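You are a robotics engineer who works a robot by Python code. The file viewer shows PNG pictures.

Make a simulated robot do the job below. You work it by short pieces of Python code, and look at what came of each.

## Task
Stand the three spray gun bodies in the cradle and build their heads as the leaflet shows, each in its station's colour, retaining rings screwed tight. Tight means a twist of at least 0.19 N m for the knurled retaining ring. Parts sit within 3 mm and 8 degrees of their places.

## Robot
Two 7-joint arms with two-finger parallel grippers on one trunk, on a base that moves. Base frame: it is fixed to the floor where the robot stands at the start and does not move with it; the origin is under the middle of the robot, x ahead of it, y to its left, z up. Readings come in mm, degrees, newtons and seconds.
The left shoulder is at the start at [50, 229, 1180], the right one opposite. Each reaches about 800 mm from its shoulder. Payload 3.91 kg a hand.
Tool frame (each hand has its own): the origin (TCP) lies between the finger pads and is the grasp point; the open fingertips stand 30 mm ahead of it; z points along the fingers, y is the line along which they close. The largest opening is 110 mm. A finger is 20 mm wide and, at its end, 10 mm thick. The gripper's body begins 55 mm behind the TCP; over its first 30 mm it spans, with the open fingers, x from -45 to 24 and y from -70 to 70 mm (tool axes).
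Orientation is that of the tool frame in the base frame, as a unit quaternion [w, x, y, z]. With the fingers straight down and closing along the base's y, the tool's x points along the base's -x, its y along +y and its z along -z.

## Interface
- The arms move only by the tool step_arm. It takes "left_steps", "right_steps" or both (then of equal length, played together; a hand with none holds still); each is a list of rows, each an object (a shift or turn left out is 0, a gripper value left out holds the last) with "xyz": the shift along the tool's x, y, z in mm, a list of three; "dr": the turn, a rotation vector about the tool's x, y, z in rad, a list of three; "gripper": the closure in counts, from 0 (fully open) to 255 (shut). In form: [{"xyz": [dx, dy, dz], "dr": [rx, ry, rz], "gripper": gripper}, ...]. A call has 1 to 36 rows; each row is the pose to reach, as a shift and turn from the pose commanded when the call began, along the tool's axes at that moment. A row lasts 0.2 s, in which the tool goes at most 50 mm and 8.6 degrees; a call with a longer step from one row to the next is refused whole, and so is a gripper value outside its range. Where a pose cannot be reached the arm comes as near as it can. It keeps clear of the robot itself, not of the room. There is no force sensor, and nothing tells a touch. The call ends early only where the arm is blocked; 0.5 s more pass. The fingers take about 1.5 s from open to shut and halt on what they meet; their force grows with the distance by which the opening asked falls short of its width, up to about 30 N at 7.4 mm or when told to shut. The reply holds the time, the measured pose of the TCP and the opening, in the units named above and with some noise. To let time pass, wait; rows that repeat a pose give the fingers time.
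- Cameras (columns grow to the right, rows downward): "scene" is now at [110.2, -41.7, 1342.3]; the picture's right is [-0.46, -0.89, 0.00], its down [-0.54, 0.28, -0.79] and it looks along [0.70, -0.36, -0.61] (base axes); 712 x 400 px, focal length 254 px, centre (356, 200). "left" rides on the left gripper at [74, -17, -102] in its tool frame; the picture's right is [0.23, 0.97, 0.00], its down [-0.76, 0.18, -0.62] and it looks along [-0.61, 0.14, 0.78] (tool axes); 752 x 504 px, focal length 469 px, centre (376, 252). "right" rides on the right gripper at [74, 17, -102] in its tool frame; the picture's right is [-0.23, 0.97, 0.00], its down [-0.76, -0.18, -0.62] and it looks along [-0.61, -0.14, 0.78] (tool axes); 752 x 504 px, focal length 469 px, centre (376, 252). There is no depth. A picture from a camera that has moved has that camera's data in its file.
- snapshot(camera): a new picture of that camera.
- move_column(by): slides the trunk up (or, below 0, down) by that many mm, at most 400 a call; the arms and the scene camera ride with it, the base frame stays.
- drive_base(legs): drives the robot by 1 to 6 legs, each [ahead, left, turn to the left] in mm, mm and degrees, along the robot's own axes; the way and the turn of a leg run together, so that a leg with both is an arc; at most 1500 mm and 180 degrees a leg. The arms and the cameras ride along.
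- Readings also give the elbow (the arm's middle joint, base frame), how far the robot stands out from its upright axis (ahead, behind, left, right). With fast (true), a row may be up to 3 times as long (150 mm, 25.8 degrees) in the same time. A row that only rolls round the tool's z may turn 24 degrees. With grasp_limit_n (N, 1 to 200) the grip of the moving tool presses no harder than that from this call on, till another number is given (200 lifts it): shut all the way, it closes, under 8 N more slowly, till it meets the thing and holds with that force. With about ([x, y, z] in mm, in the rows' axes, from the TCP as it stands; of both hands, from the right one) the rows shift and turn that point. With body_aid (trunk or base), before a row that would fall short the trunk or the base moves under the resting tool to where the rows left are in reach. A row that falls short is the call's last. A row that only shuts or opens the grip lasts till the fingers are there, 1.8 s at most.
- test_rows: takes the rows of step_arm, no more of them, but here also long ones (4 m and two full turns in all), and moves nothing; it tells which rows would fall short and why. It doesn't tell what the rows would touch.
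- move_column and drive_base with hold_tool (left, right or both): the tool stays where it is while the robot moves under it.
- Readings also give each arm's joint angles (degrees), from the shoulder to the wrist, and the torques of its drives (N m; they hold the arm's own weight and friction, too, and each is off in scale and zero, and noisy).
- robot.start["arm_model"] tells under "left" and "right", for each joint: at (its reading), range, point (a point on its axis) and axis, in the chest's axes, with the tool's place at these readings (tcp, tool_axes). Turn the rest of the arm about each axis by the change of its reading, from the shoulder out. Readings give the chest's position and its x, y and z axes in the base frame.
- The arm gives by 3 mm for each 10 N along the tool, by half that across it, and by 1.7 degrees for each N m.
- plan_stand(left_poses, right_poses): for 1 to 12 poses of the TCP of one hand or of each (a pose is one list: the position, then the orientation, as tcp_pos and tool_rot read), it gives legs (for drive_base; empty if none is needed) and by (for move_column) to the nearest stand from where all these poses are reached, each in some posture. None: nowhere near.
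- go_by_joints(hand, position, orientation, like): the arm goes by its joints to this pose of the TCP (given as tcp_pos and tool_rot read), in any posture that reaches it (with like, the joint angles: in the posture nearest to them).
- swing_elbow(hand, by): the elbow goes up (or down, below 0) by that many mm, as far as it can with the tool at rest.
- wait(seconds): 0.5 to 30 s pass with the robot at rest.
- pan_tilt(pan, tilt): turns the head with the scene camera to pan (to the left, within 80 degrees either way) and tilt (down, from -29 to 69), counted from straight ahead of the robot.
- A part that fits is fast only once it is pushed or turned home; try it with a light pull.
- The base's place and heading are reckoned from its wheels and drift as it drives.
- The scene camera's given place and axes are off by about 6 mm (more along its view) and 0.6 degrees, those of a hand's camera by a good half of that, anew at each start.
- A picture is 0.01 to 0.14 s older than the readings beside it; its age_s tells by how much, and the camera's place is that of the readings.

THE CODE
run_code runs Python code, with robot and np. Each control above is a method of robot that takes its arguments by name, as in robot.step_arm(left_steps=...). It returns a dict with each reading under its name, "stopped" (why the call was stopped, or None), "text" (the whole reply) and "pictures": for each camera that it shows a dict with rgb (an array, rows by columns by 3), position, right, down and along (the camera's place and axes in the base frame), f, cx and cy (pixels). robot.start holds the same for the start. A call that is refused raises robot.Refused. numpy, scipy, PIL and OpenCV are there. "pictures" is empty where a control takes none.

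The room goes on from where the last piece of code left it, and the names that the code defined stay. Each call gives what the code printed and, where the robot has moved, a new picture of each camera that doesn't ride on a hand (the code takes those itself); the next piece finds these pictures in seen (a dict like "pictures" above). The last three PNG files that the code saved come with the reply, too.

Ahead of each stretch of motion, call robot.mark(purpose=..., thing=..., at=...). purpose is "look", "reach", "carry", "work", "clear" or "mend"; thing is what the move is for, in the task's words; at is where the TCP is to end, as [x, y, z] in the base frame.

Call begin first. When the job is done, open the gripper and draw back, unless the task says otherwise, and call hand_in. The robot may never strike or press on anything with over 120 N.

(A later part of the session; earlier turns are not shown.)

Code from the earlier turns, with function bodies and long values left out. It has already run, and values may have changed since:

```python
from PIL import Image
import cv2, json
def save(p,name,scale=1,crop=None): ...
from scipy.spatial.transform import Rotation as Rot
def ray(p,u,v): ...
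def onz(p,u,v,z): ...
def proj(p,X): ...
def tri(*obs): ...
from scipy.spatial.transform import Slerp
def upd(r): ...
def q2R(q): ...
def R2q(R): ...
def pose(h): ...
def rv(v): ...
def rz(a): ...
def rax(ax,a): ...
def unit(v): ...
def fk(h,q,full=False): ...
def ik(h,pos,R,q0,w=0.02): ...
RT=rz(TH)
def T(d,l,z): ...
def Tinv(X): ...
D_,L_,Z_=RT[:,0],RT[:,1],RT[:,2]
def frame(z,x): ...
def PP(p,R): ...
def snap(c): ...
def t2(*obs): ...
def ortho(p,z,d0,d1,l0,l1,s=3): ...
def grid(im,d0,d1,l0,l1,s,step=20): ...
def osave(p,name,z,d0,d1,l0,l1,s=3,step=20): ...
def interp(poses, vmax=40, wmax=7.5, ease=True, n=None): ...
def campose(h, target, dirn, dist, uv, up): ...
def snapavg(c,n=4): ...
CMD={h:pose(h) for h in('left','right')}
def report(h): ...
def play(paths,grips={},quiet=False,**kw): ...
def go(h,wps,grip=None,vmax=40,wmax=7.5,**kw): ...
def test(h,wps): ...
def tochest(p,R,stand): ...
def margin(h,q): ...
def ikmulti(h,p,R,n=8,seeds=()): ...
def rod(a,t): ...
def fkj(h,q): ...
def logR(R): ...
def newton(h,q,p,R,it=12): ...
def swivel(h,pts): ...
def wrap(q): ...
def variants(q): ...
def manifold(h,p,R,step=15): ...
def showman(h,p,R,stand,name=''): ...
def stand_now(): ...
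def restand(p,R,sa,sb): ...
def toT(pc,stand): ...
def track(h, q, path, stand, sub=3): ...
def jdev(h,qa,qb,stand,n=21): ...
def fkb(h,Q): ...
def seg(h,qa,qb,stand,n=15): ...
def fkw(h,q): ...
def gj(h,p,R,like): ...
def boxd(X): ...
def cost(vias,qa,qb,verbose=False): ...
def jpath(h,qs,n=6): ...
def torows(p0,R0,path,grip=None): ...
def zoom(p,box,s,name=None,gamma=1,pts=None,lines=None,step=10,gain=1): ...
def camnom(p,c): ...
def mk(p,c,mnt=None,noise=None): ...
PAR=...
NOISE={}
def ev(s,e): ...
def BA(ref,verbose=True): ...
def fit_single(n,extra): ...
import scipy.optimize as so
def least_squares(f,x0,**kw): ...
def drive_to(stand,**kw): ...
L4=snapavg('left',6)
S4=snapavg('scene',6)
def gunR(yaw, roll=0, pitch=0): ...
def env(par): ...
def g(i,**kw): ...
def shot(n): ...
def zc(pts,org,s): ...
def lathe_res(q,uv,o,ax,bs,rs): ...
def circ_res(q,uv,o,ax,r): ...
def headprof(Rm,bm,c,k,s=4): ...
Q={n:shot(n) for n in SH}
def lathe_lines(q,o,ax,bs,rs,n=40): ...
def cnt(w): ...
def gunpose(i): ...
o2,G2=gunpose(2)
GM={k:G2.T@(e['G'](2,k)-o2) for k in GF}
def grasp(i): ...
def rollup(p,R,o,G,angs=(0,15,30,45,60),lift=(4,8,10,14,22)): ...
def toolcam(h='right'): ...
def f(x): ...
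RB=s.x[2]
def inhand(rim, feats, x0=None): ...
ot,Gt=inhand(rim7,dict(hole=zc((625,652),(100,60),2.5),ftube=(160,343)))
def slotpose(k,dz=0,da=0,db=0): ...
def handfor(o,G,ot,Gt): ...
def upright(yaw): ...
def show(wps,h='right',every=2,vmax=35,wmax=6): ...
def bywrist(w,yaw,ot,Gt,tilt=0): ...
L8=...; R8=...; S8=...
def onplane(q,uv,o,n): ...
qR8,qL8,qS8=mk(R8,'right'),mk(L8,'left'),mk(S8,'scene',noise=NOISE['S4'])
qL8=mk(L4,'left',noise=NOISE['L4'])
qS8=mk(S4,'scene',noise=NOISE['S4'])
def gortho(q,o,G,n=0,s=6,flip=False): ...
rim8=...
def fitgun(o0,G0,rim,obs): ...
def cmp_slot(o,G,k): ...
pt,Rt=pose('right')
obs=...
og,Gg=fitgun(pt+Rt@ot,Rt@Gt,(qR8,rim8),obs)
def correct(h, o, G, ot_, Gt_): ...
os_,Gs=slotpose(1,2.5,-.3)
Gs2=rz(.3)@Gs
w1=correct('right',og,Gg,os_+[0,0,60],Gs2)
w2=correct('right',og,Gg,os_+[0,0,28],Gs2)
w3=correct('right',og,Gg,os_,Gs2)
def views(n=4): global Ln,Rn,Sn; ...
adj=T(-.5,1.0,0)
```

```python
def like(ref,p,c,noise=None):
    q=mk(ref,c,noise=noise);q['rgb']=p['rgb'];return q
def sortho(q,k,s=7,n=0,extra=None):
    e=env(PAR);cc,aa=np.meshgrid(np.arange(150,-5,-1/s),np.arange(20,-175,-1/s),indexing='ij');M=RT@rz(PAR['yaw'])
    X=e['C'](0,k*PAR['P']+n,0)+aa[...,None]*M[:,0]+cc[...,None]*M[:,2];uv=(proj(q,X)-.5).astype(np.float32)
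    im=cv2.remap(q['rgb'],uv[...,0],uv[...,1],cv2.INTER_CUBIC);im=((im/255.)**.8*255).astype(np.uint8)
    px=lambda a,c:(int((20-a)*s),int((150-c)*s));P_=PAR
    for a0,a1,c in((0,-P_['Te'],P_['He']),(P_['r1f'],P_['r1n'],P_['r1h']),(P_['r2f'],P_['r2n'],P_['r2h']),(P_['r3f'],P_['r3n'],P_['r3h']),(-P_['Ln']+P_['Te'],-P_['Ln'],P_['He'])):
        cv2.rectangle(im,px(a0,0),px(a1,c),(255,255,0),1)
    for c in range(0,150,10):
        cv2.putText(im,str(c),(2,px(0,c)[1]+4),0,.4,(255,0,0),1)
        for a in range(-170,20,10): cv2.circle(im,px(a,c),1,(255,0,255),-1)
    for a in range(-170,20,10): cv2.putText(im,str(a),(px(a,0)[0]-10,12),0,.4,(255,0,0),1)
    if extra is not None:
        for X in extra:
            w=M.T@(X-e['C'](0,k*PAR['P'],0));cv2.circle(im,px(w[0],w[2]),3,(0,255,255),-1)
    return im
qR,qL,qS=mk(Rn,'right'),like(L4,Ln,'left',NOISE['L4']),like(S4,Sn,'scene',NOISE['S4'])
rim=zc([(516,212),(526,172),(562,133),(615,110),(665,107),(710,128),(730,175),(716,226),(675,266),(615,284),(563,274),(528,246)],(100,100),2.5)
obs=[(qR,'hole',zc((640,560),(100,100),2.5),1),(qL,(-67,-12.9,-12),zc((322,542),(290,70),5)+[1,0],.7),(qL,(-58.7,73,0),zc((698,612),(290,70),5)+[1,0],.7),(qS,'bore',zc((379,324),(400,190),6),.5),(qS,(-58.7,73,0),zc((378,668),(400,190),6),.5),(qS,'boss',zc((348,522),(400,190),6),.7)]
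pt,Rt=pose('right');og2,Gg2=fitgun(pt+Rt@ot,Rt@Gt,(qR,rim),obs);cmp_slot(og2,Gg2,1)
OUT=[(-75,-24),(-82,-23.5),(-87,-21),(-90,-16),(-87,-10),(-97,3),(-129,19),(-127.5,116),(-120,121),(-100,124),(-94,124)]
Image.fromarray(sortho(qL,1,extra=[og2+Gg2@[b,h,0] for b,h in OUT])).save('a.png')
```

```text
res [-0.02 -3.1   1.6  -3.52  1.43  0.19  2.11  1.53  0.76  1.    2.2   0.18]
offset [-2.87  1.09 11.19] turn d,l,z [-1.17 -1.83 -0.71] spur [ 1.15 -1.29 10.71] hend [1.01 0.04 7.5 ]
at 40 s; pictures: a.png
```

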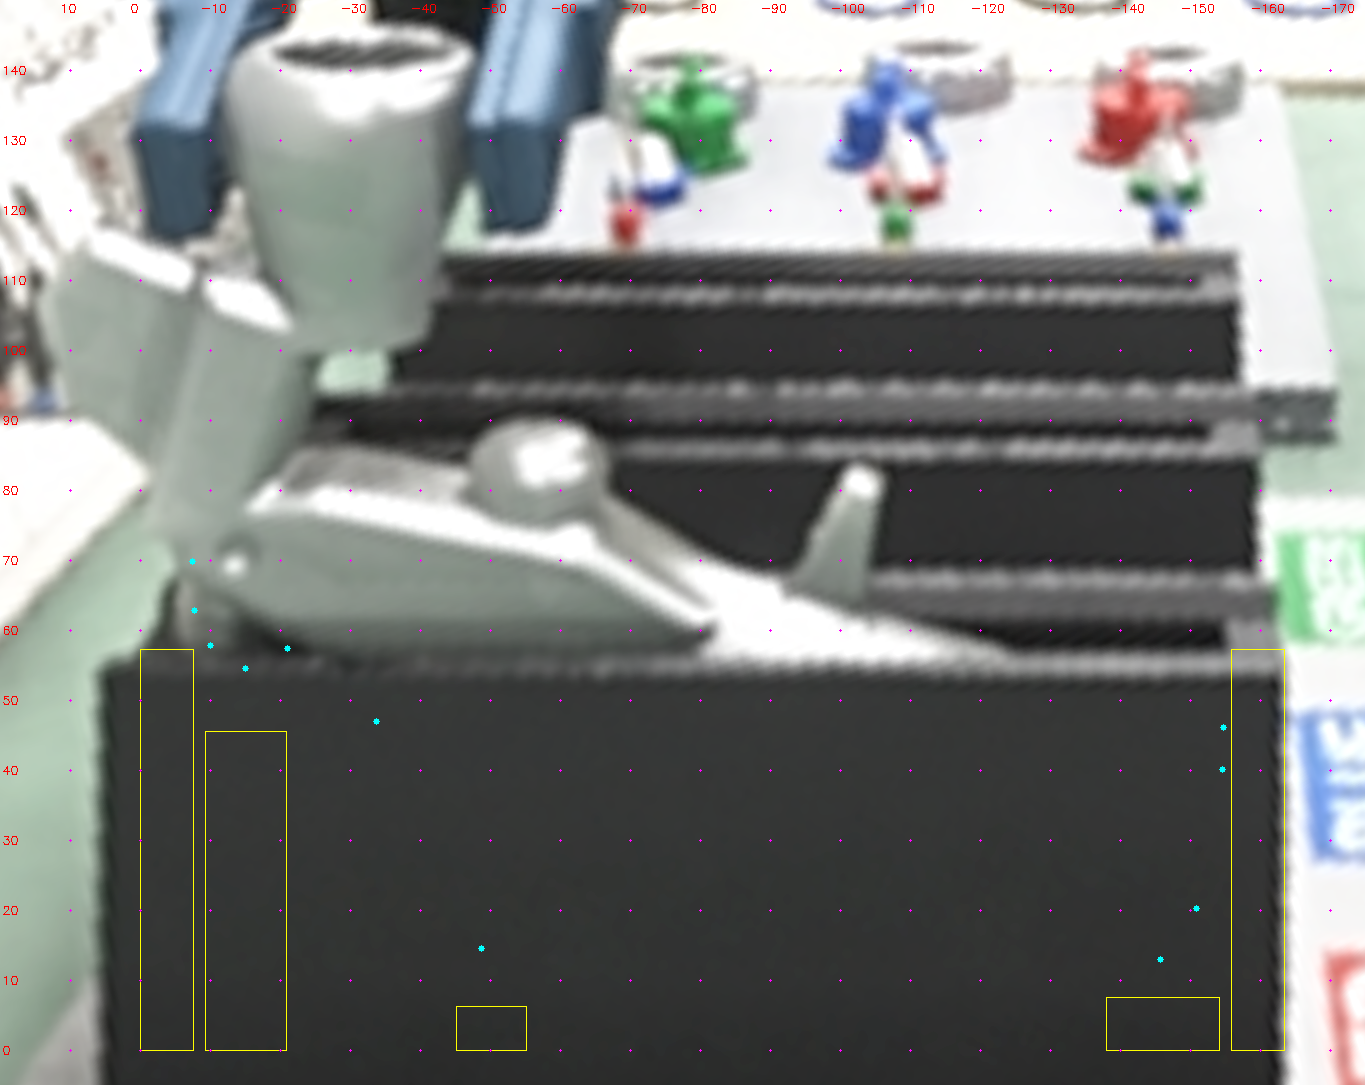

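```python
robot.mark(purpose='mend',thing='spray gun body',at=(w3[0]+adj+T(-3,0,11)).tolist())
p,R=CMD['right']
r=go('right',[(p+T(-1,0,8),R),(p+T(-3,0,11),R)],vmax=6)
r=upd(robot.wait(seconds=.5));report('right')
views()
def reg(ref,new,box):
    u0,v0,u1,v1=box;g=lambda p:cv2.cvtColor(p['rgb'],cv2.COLOR_RGB2GRAY).astype(np.float32)
    W=np.array([[1,0,u0],[0,1,v0]],np.float32)
    cc,W=cv2.findTransformECC(g(ref)[v0:v1,u0:u1],g(new),W,cv2.MOTION_TRANSLATION,(3,100,1e-6),None,3)
    return np.array([W[0,2]-u0,W[1,2]-v0])
def like2(ref,p,c,noise,box):
    q=like(ref,p,c,noise);d=reg(ref,p,box);q['cx']=q['cx']+d[0];q['cy']=q['cy']+d[1];return q
qL=like2(L4,Ln,'left',NOISE['L4'],(300,232,500,315));print(qL['cx'],qL['cy'])
Image.fromarray(sortho(qL,1)).save('a.png');zoom(Rn,(100,100,660,370),2.5,'b.png',.8,step=20)
```

```text
right t=40.7 T [ 793.05  -36.07 1005.1 ] meas-cmd [0.05 0.46 0.46] [-0.12  0.02  0.3 ] w 35.5 q [94.0, 121.3, -112.9, 121.5, -29.4, 50.5, -90.7] tq [1.06, 0.17, 5.88, 0.68, 1.29, 0.22, 0.26] elb [ 555.98 -371.32 1159.2 ] chest 1180.1
right t=41.2 T [ 793.21  -36.23 1004.9 ] meas-cmd [0.21 0.3  0.26] [-0.04 -0.04  0.26] w 35.5 q [94.0, 121.3, -112.9, 121.5, -29.3, 50.6, -90.8] tq [1.56, -0.03, 5.87, 0.78, 1.28, 0.12, 0.28] elb [ 555.98 -371.32 1159.2 ] chest 1180.2
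376.50012 252.03549
at 41 s; pictures: scene, a.png, b.png
```

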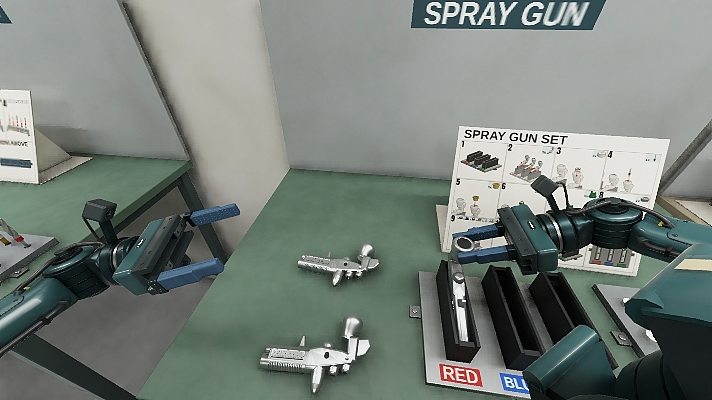

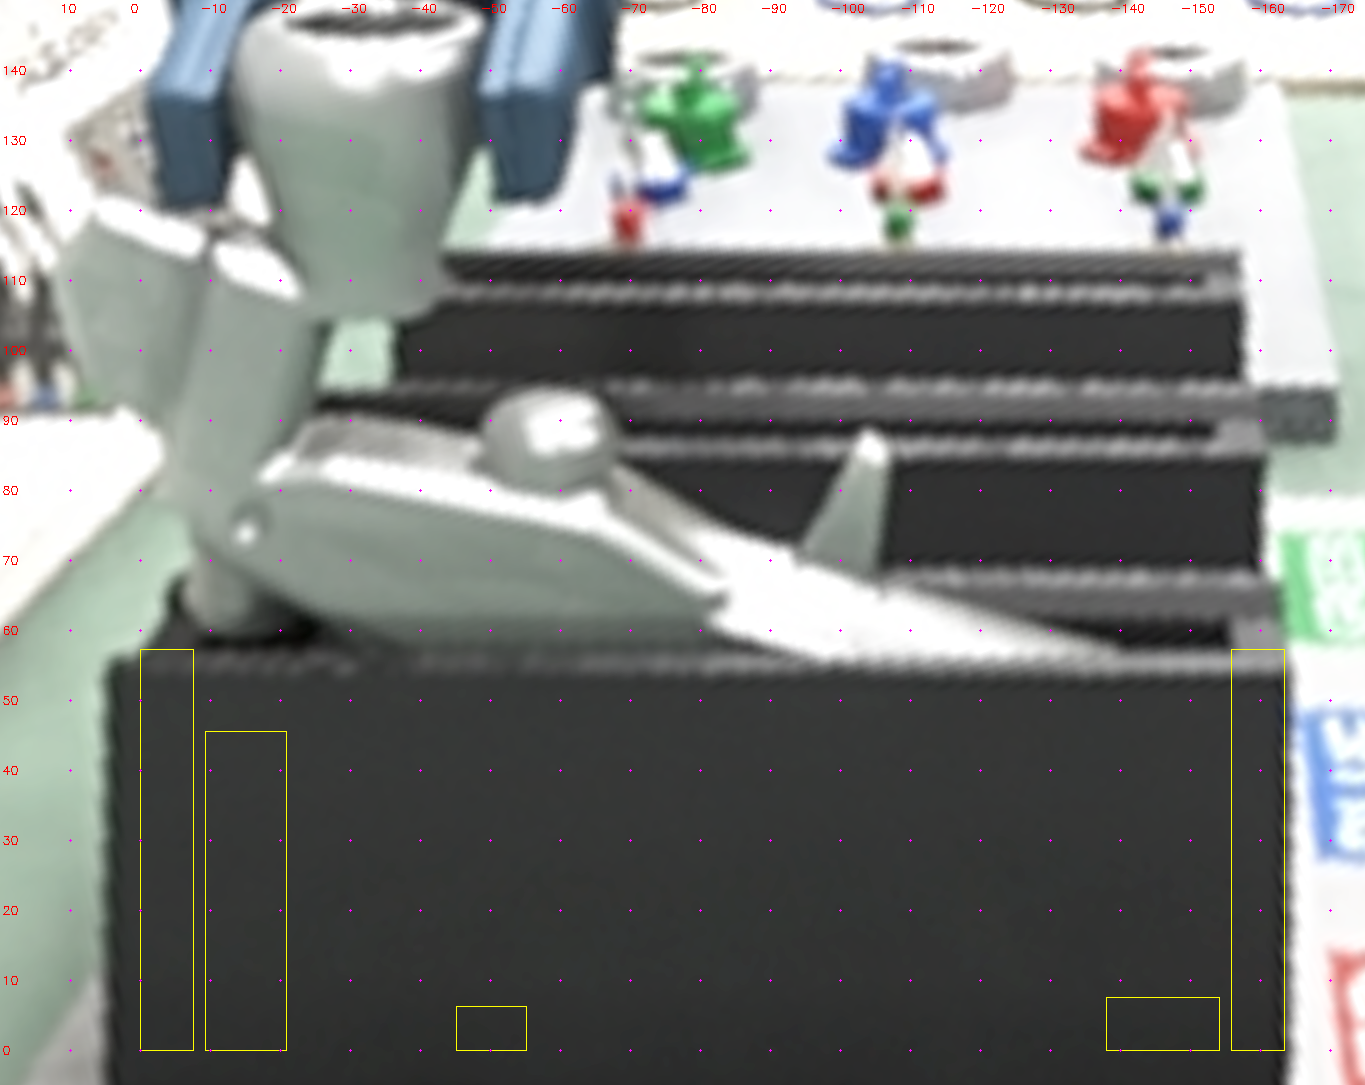

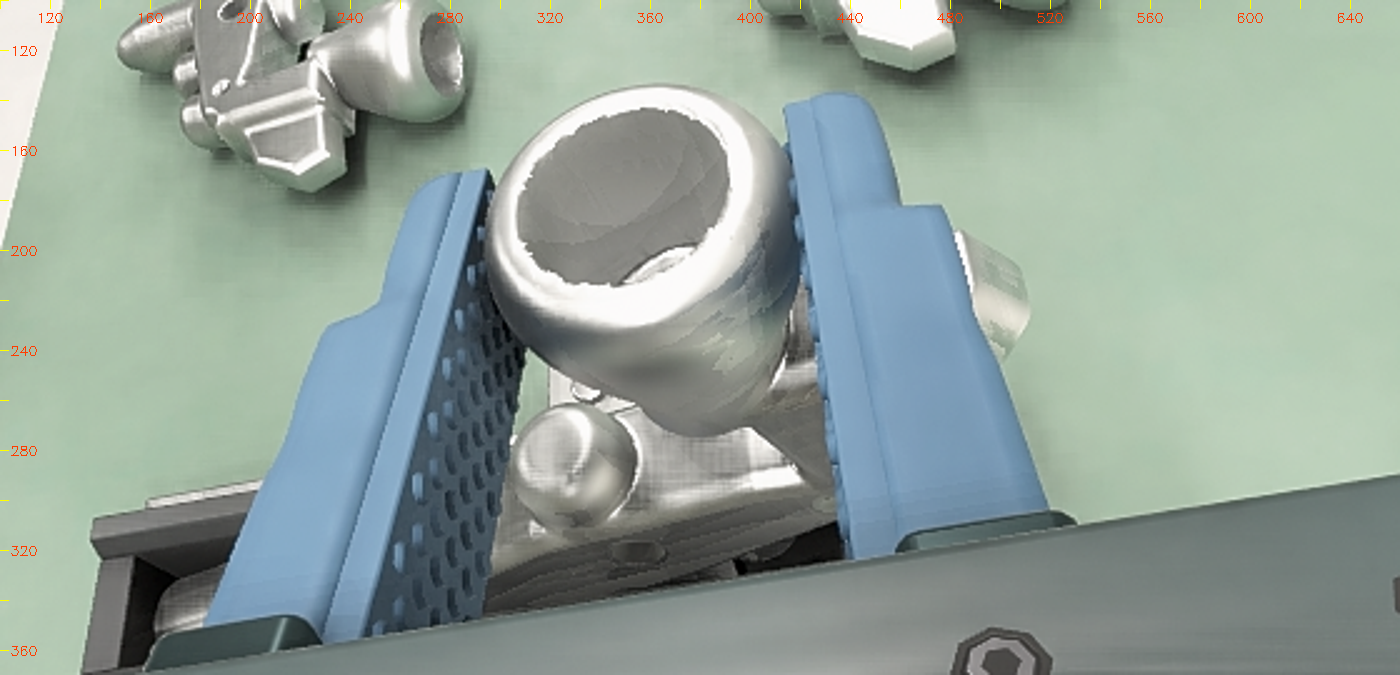

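```python
p,R=CMD['right'];e=env(PAR)
kn=e['C'](-15,PAR['P'],65)
def about(pr,piv,M,sh): return piv+M@(pr[0]-piv)+sh,M@pr[1]
wps=[(p+T(-2,0,-1),R),(p+T(-2,0,-6.5),R),about((p,R),kn,rax(L_,1.8),T(-2,0,-13))]
robot.mark(purpose='carry',thing='spray gun body',at=wps[-1][0].tolist())
r=go('right',wps,vmax=3,wmax=1)
r=upd(robot.wait(seconds=.5));report('right')
views()
qL=like2(L4,Ln,'left',NOISE['L4'],(300,232,500,315));print(qL['cx'],qL['cy'])
Image.fromarray(sortho(qL,1)).save('a.png');zoom(Rn,(100,100,660,370),2.5,'b.png',.8,step=20)
```

```text
right t=42.8 T [792.76 -38.29 992.4 ] meas-cmd [-0.69 -1.76  0.26] [-0.04 -0.01 -0.12] w 35.5 q [94.4, 120.6, -114.9, 120.3, -28.7, 50.6, -91.0] tq [0.07, -0.26, 5.02, 1.11, 1.14, 0.75, 0.34] elb [ 562.93 -374.   1157.8 ] chest 1177.5
right t=43.3 T [792.76 -38.29 992.4 ] meas-cmd [-0.69 -1.76  0.26] [-0.04 -0.01 -0.12] w 35.5 q [94.4, 120.6, -114.9, 120.3, -28.7, 50.6, -91.0] tq [0.34, -0.09, 5.08, 1.24, 1.02, 0.84, 0.34] elb [ 562.93 -374.   1157.8 ] chest 1177.5
376.6094 251.89421
at 43 s; pictures: scene, a.png, b.png
```

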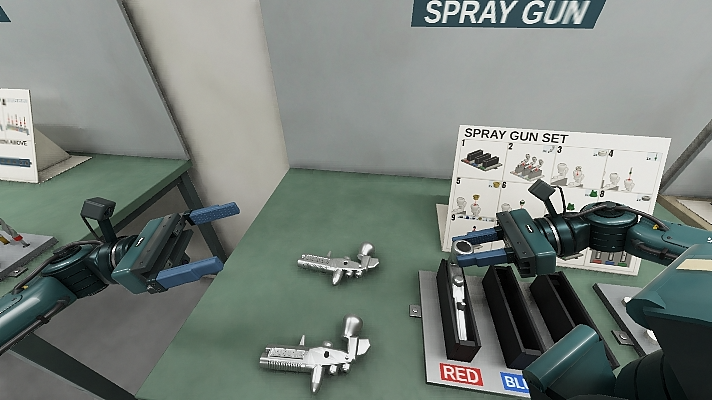

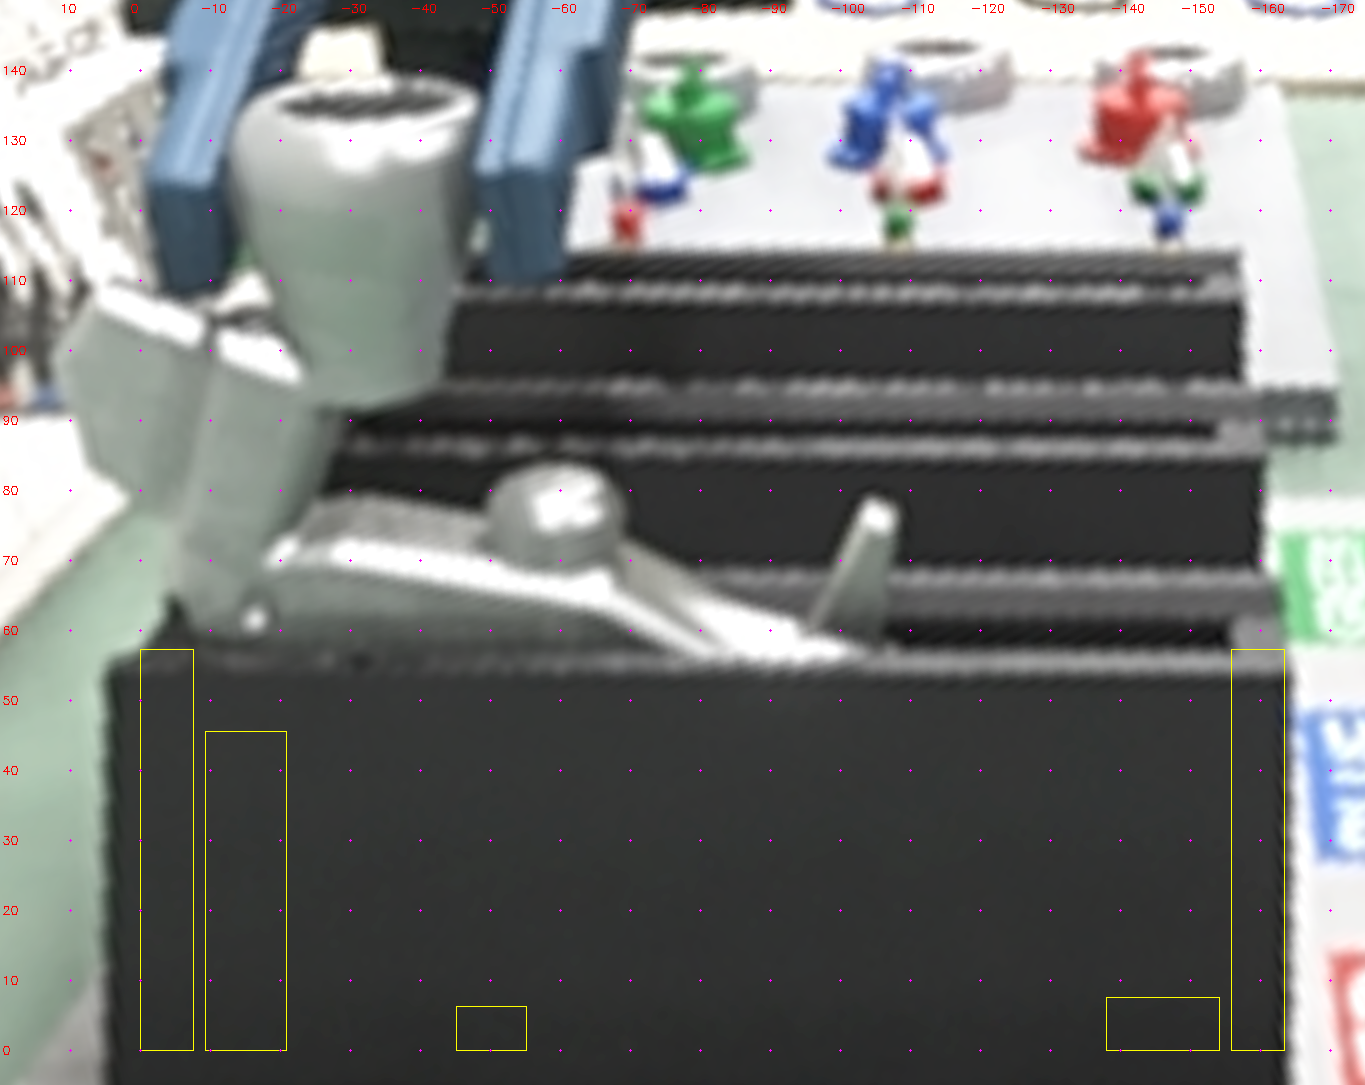

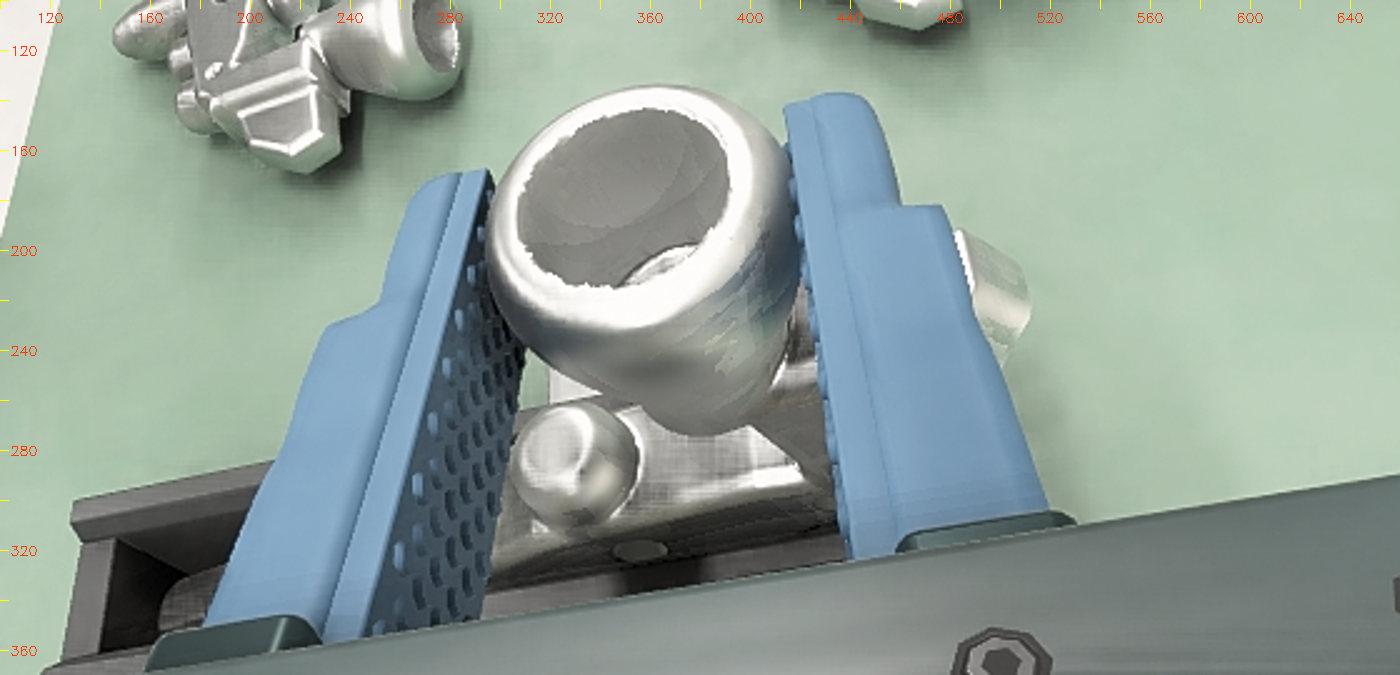

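```python
p,R=CMD['right']
robot.mark(purpose='work',thing='spray gun body',at=(p+T(-.5,0,-5)).tolist())
r=go('right',[(p+T(-.5,0,-5),R)],vmax=2)
r=upd(robot.wait(seconds=.5));report('right')
views()
qL=like2(L4,Ln,'left',NOISE['L4'],(300,232,500,315));print(qL['cx'],qL['cy'])
Image.fromarray(sortho(qL,1)).save('a.png');zoom(Rn,(100,100,660,370),2.5,'b.png',.8,step=20)
```

```text
right t=44.5 T [795.37 -37.6  990.3 ] meas-cmd [ 2.43 -1.07  3.16] [ 0.28  0.23 -0.39] w 35.5 q [94.6, 120.3, -115.6, 119.9, -28.2, 50.4, -91.6] tq [-1.29, -0.56, 2.04, 1.31, -0.23, 1.23, 0.17] elb [ 563.47 -374.35 1159.9 ] chest 1177.6
right t=45.0 T [795.44 -37.47 990.3 ] meas-cmd [ 2.49 -0.94  3.16] [ 0.22  0.15 -0.44] w 35.5 q [94.6, 120.4, -115.6, 119.9, -28.1, 50.3, -91.7] tq [-1.61, -0.38, 2.44, 1.48, -0.26, 1.33, 0.2] elb [ 563.47 -374.35 1159.9 ] chest 1177.5
376.4052 251.86162
at 45 s; pictures: scene, a.png, b.png
```

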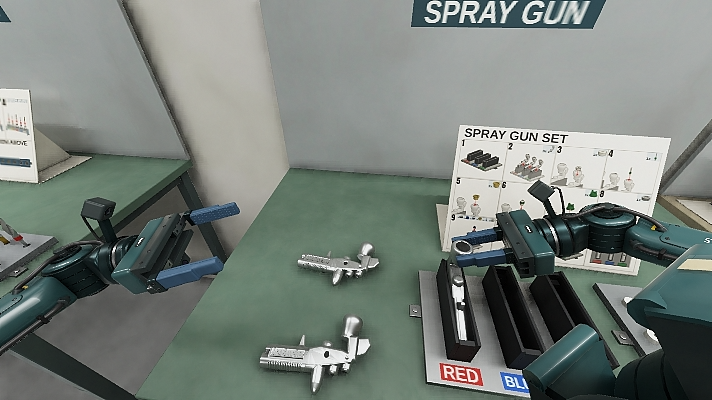

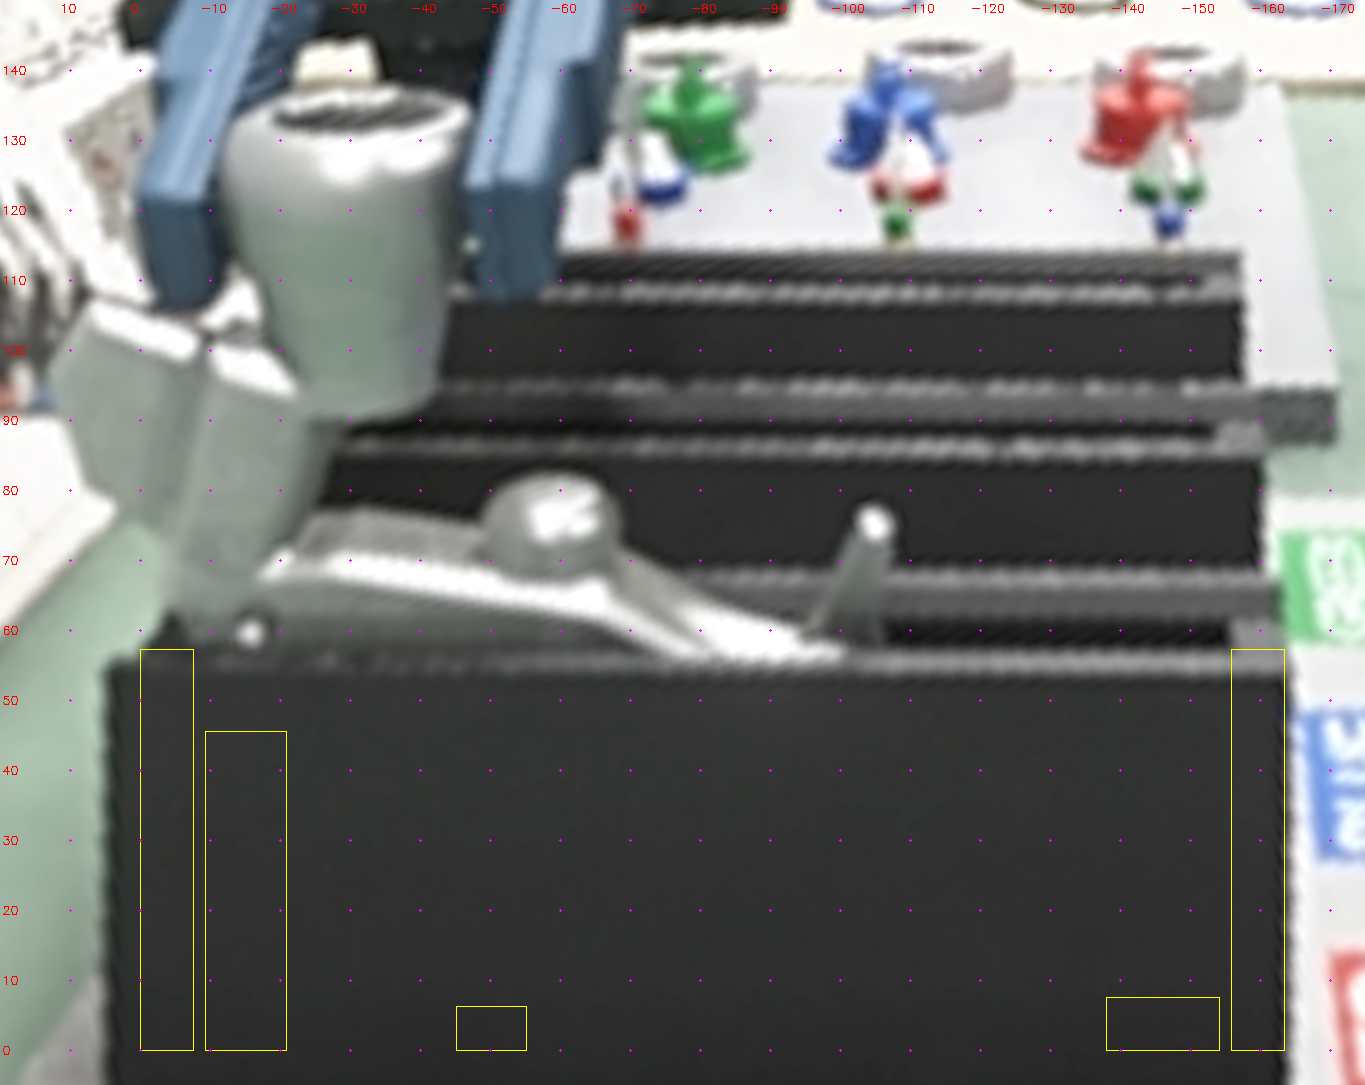

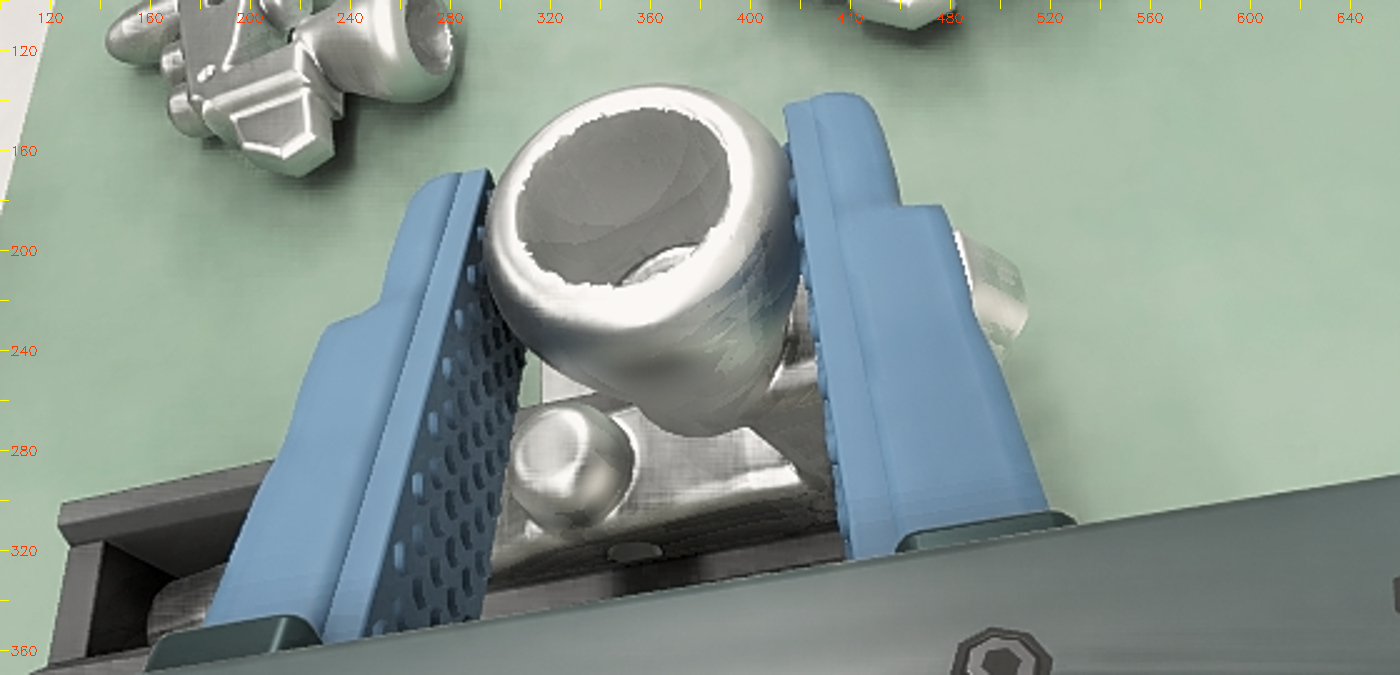

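```python
p,R=CMD['right'];pm,_=pose('right')
pb=pm.copy();pb[:2]=p[:2]+T(1.5,0,0)[:2]
r=go('right',[(pb+[0,0,-8],R)],vmax=3)
r=go('right',[(pb+[0,0,3.5],R)],vmax=4)
r=upd(robot.wait(seconds=.5));report('right')
views()
qL=like2(L4,Ln,'left',NOISE['L4'],(300,232,500,315));print(qL['cx'],qL['cy'])
Image.fromarray(sortho(qL,1)).save('a.png')
```

```text
right t=46.1 T [793.29 -38.   990.2 ] meas-cmd [-1.15 -1.47  7.9 ] [ 0.93 -0.12 -0.31] w 35.5 q [95.2, 120.3, -116.5, 119.5, -27.5, 50.4, -92.8] tq [-3.31, -1.15, 0.04, -0.35, -1.6, 0.56, 0.24] elb [ 562.92 -372.42 1154.8 ] chest 1176.3
right t=47.3 T [794.76 -36.12 992.5 ] meas-cmd [ 0.31  0.41 -1.3 ] [-0.2   0.03 -0.06] w 35.6 q [94.0, 120.3, -114.4, 120.3, -28.6, 50.5, -90.8] tq [0.8, -0.37, 6.04, 0.67, 1.38, 0.46, 0.34] elb [ 561.29 -371.39 1160.6 ] chest 1176.8
right t=47.8 T [794.89 -36.18 992.5 ] meas-cmd [ 0.44  0.35 -1.3 ] [-0.11  0.16 -0.09] w 35.6 q [94.0, 120.2, -114.4, 120.2, -28.5, 50.5, -90.7] tq [1.22, -0.61, 6.02, 0.67, 1.31, 0.29, 0.32] elb [ 562.57 -375.4  1159.2 ] chest 1176.9
376.48337 252.06342
at 48 s; pictures: scene, a.png
```

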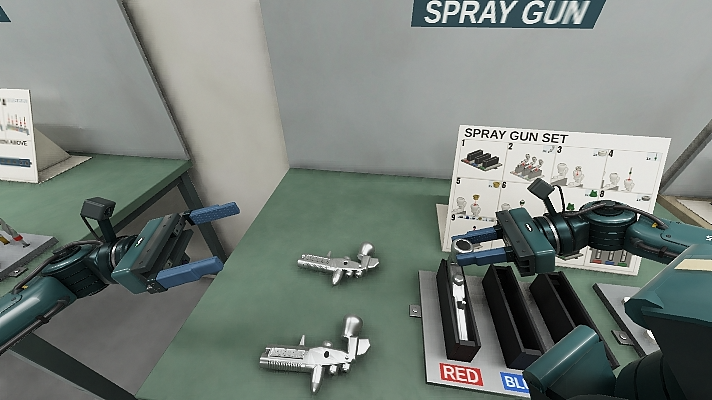

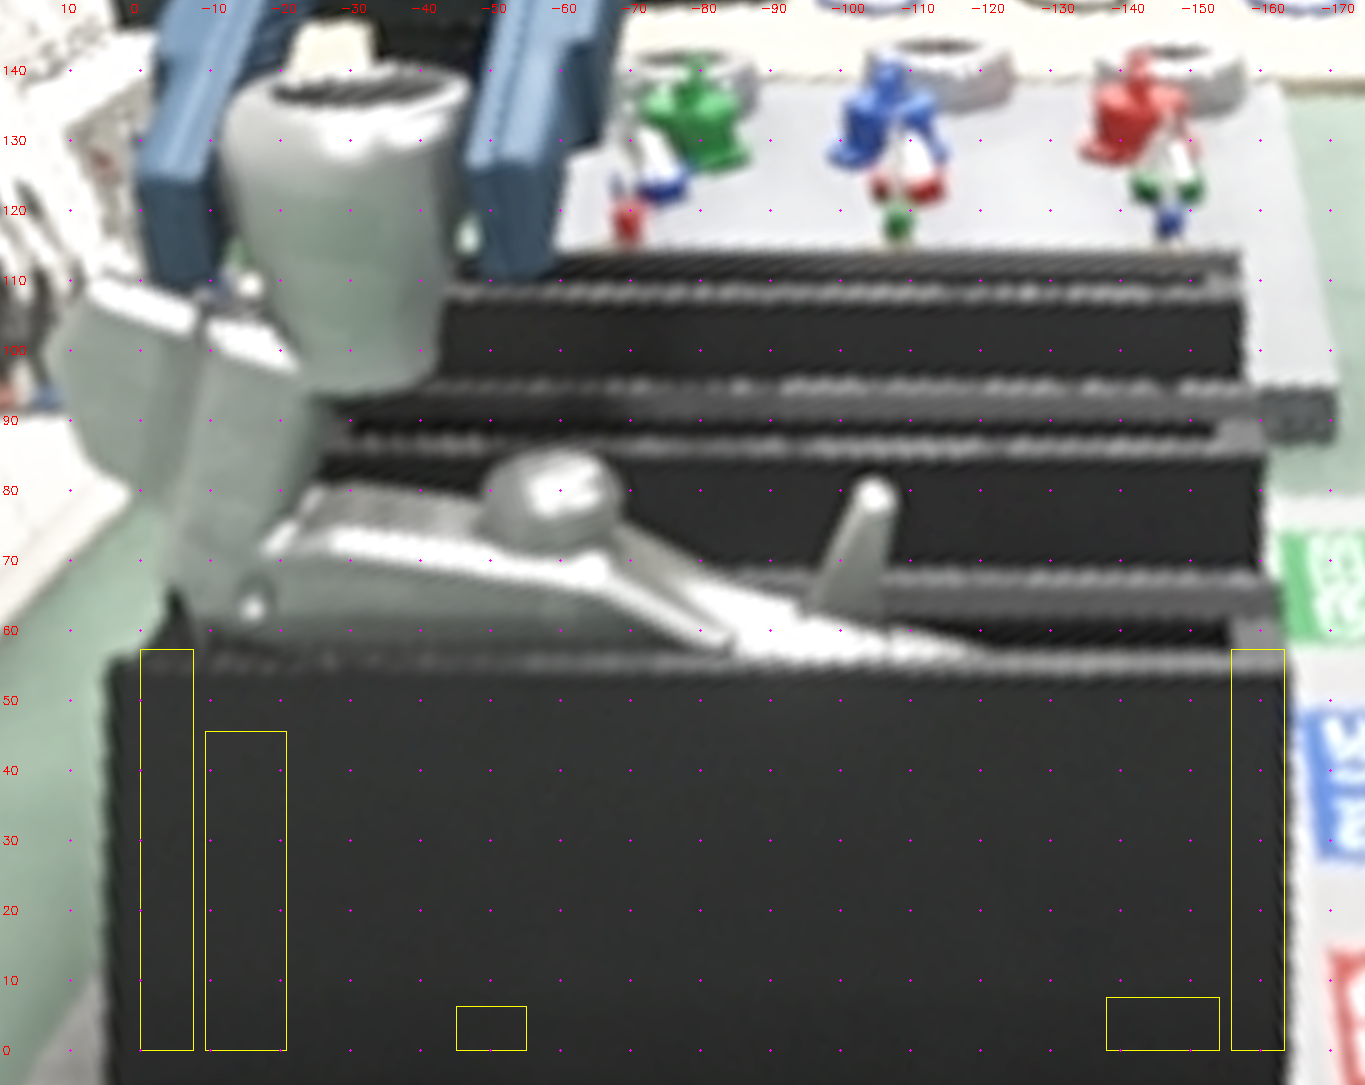

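```python
p,R=CMD['right']
robot.mark(purpose='carry',thing='spray gun body',at=(p+T(-.5,0,-4.5)).tolist())
r=go('right',[(p+T(-.5,0,-4.5),R)],vmax=3)
SEAT1=(pose('right'),CMD['right'])
robot.mark(purpose='clear',thing='spray gun body',at=(p-R[:,2]*40+[0,0,30]).tolist())
r=play({'right':[CMD['right']]},{'right':cnt(50)})
p,R=CMD['right']
pg,Rg=grasp(2);o,G=gunpose(2);pg=pg+[0,0,1.0]-G[:,0]*0.3
ph=pg-Rg[:,2]*50
Rm=Slerp([0,1],Rot.from_matrix([R,Rg]))([.15,.5,.85]).as_matrix()
wps=[(p-R[:,2]*12+[0,0,35],R),(T(810,-20,1062),Rm[0]),(T(850,60,1040),Rm[1]),(T(880,135,975),Rm[2]),(ph,Rg)]
show(wps,vmax=40,wmax=7.5)
```

```text
right t=48.8 T [794.39 -37.51 990.4 ] meas-cmd [ 0.45 -0.98  1.1 ] [-0.04 -0.01 -0.12] w 35.6 q [94.2, 120.2, -115.2, 120.1, -28.4, 50.2, -91.6] tq [0.86, -0.16, 4.76, 1.06, 1.12, 0.97, 0.27] elb [ 562.98 -372.61 1158.9 ] chest 1176.9
right t=49.4 T [793.95 -37.14 990.6 ] meas-cmd [ 0.   -0.61  1.3 ] [-0.04 -0.01 -0.12] w 50.2 q [94.2, 120.3, -115.4, 120.2, -28.3, 50.1, -91.8] tq [-0.01, 0.6, 5.4, 0.76, 0.64, 0.01, 0.23] elb [ 561.14 -374.62 1159.2 ] chest 1176.9
[  93.  123. -110.  120.  -28.   54.  -88.] e [ 550. -371. 1162.] w [ 799. -220. 1086.] tcp [ 794.  -45. 1013.]
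[ 86. 124. -95. 126. -32.  49. -67.] e [ 546. -371. 1187.] w [ 790. -203. 1142.] tcp [ 802.  -34. 1056.]
[ 73. 120. -82. 131. -41.  37. -41.] e [ 571. -365. 1220.] w [ 787. -162. 1166.] tcp [ 817.   -7. 1061.]
[ 53. 115. -63. 133. -59.  30.  -7.] e [ 611. -347. 1253.] w [ 788. -116. 1180.] tcp [ 831.   21. 1055.]
[ 34. 108. -40. 132. -81.  36.  32.] e [ 660. -325. 1255.] w [ 796.  -65. 1188.] tcp [ 845.   49. 1044.]
[ 26.  87. -21. 128. -97.  64.  56.] e [ 716. -297. 1163.] w [ 810.  -13. 1192.] tcp [ 858.   77. 1031.]
[  37.   65.  -25.  121. -109.   90.   68.] e [ 755. -229. 1075.] w [ 831.   41. 1184.] tcp [ 870.  105. 1010.]
[  46.   56.  -36.  112. -112.   98.   79.] e [ 776. -181. 1061.] w [ 854.   89. 1167.] tcp [879. 129. 983.]
[  52.   51.  -46.  103. -110.  101.   90.] e [ 788. -148. 1061.] w [ 877.  128. 1143.] tcp [881. 146. 954.]
[  56.   49.  -53.   97. -107.  101.   96.] e [ 794. -135. 1067.] w [ 889.  145. 1124.] tcp [881. 153. 934.]
every row is in reach
at 49 s; pictures: scene
```

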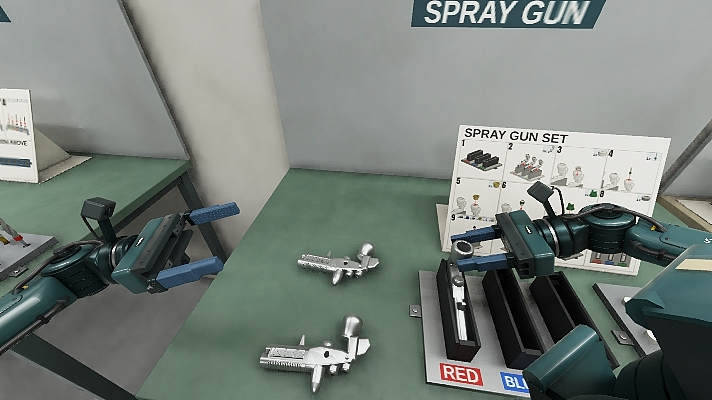

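```python
def bw(w,R): return T(*w)+R[:,2]*190,R
Rm=Slerp([0,1],Rot.from_matrix([R,Rg]))([.15,.45,.8]).as_matrix()
wps=[(p-R[:,2]*12+[0,0,35],R),bw((840,-165,1150),Rm[0]),bw((880,-60,1175),Rm[1]),bw((890,70,1160),Rm[2]),(ph,Rg),(pg,Rg)]
show(wps,vmax=40,wmax=7.5)
```

```text
[  93.  123. -110.  120.  -28.   54.  -88.] e [ 550. -371. 1162.] w [ 799. -220. 1086.] tcp [ 794.  -45. 1013.]
[ 87. 118. -97. 121. -32.  48. -68.] e [ 576. -367. 1182.] w [ 817. -195. 1134.] tcp [ 828.  -25. 1049.]
[ 77. 108. -84. 118. -44.  40. -40.] e [ 630. -350. 1196.] w [ 849. -147. 1157.] tcp [ 878.   10. 1054.]
[ 69. 100. -73. 116. -63.  40. -10.] e [ 671. -330. 1194.] w [ 870. -106. 1168.] tcp [ 911.   33. 1045.]
[ 67.  92. -68. 114. -81.  47.  18.] e [ 703. -308. 1181.] w [ 880.  -66. 1174.] tcp [ 929.   52. 1033.]
[ 68.  85. -67. 113. -92.  58.  41.] e [ 729. -286. 1167.] w [ 879.  -26. 1177.] tcp [ 928.   69. 1019.]
[ 69.  77. -67. 111. -98.  69.  58.] e [ 756. -255. 1153.] w [ 882.   18. 1173.] tcp [ 924.   88. 1001.]
[  70.   68.  -69.  107. -100.   78.   73.] e [ 780. -217. 1140.] w [ 889.   62. 1162.] tcp [918. 109. 980.]
[  71.   60.  -71.  102. -100.   86.   87.] e [ 798. -175. 1128.] w [ 888.  111. 1148.] tcp [899. 136. 960.]
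[ 70.  53. -73.  97. -99.  90.  99.] e [ 806. -143. 1113.] w [ 889.  146. 1119.] tcp [881. 154. 929.]
[  66.   52.  -75.   95. -102.   85.   98.] e [ 803. -141. 1097.] w [ 887.  147. 1074.] tcp [879. 155. 884.]
every row is in reach
at 49 s; pictures: scene
```

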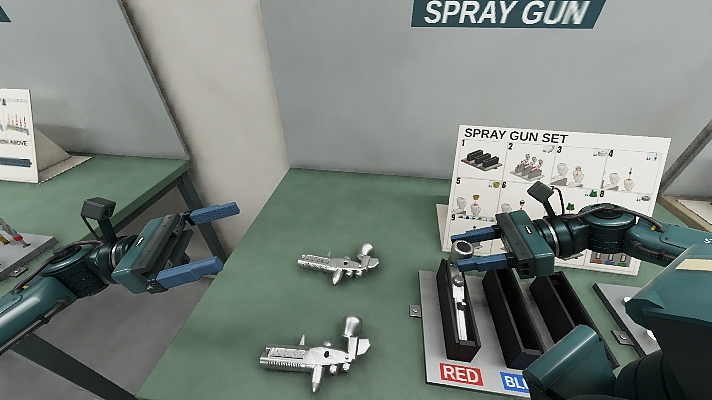

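```python
robot.mark(purpose='reach',thing='spray gun body',at=pg.tolist())
path=interp([CMD['right']]+wps[:-1],42,7.8)
r=play({'right':path},{'right':[cnt(50)]*4+[cnt(62)]})
R9=snapavg('right',4);L9=snapavg('left',4);q=mk(R9,'right')
zoom(R9,(100,50,660,370),2.5,'a.png',1.3,pts=proj(q,[o+G@v for v in GM.values()]),step=20)
qL=like2(L4,L9,'left',NOISE['L4'],(300,232,500,315));Image.fromarray(sortho(qL,1)).save('b.png');save(L9,'c.png',1.5)
```

```text
right t=53.7 T [880.28 152.29 934.1 ] meas-cmd [-1.   -0.95 -0.21] [ 0.1  -0.    0.18] w 62.4 q [73.6, 53.5, -77.9, 97.3, -96.9, 88.1, 99.3] tq [11.91, 2.27, 5.81, 0.0, -0.02, 0.03, 0.24] elb [ 810.69 -147.82 1125.8 ] chest 1179.3
at 54 s; pictures: scene, a.png, b.png, c.png
```

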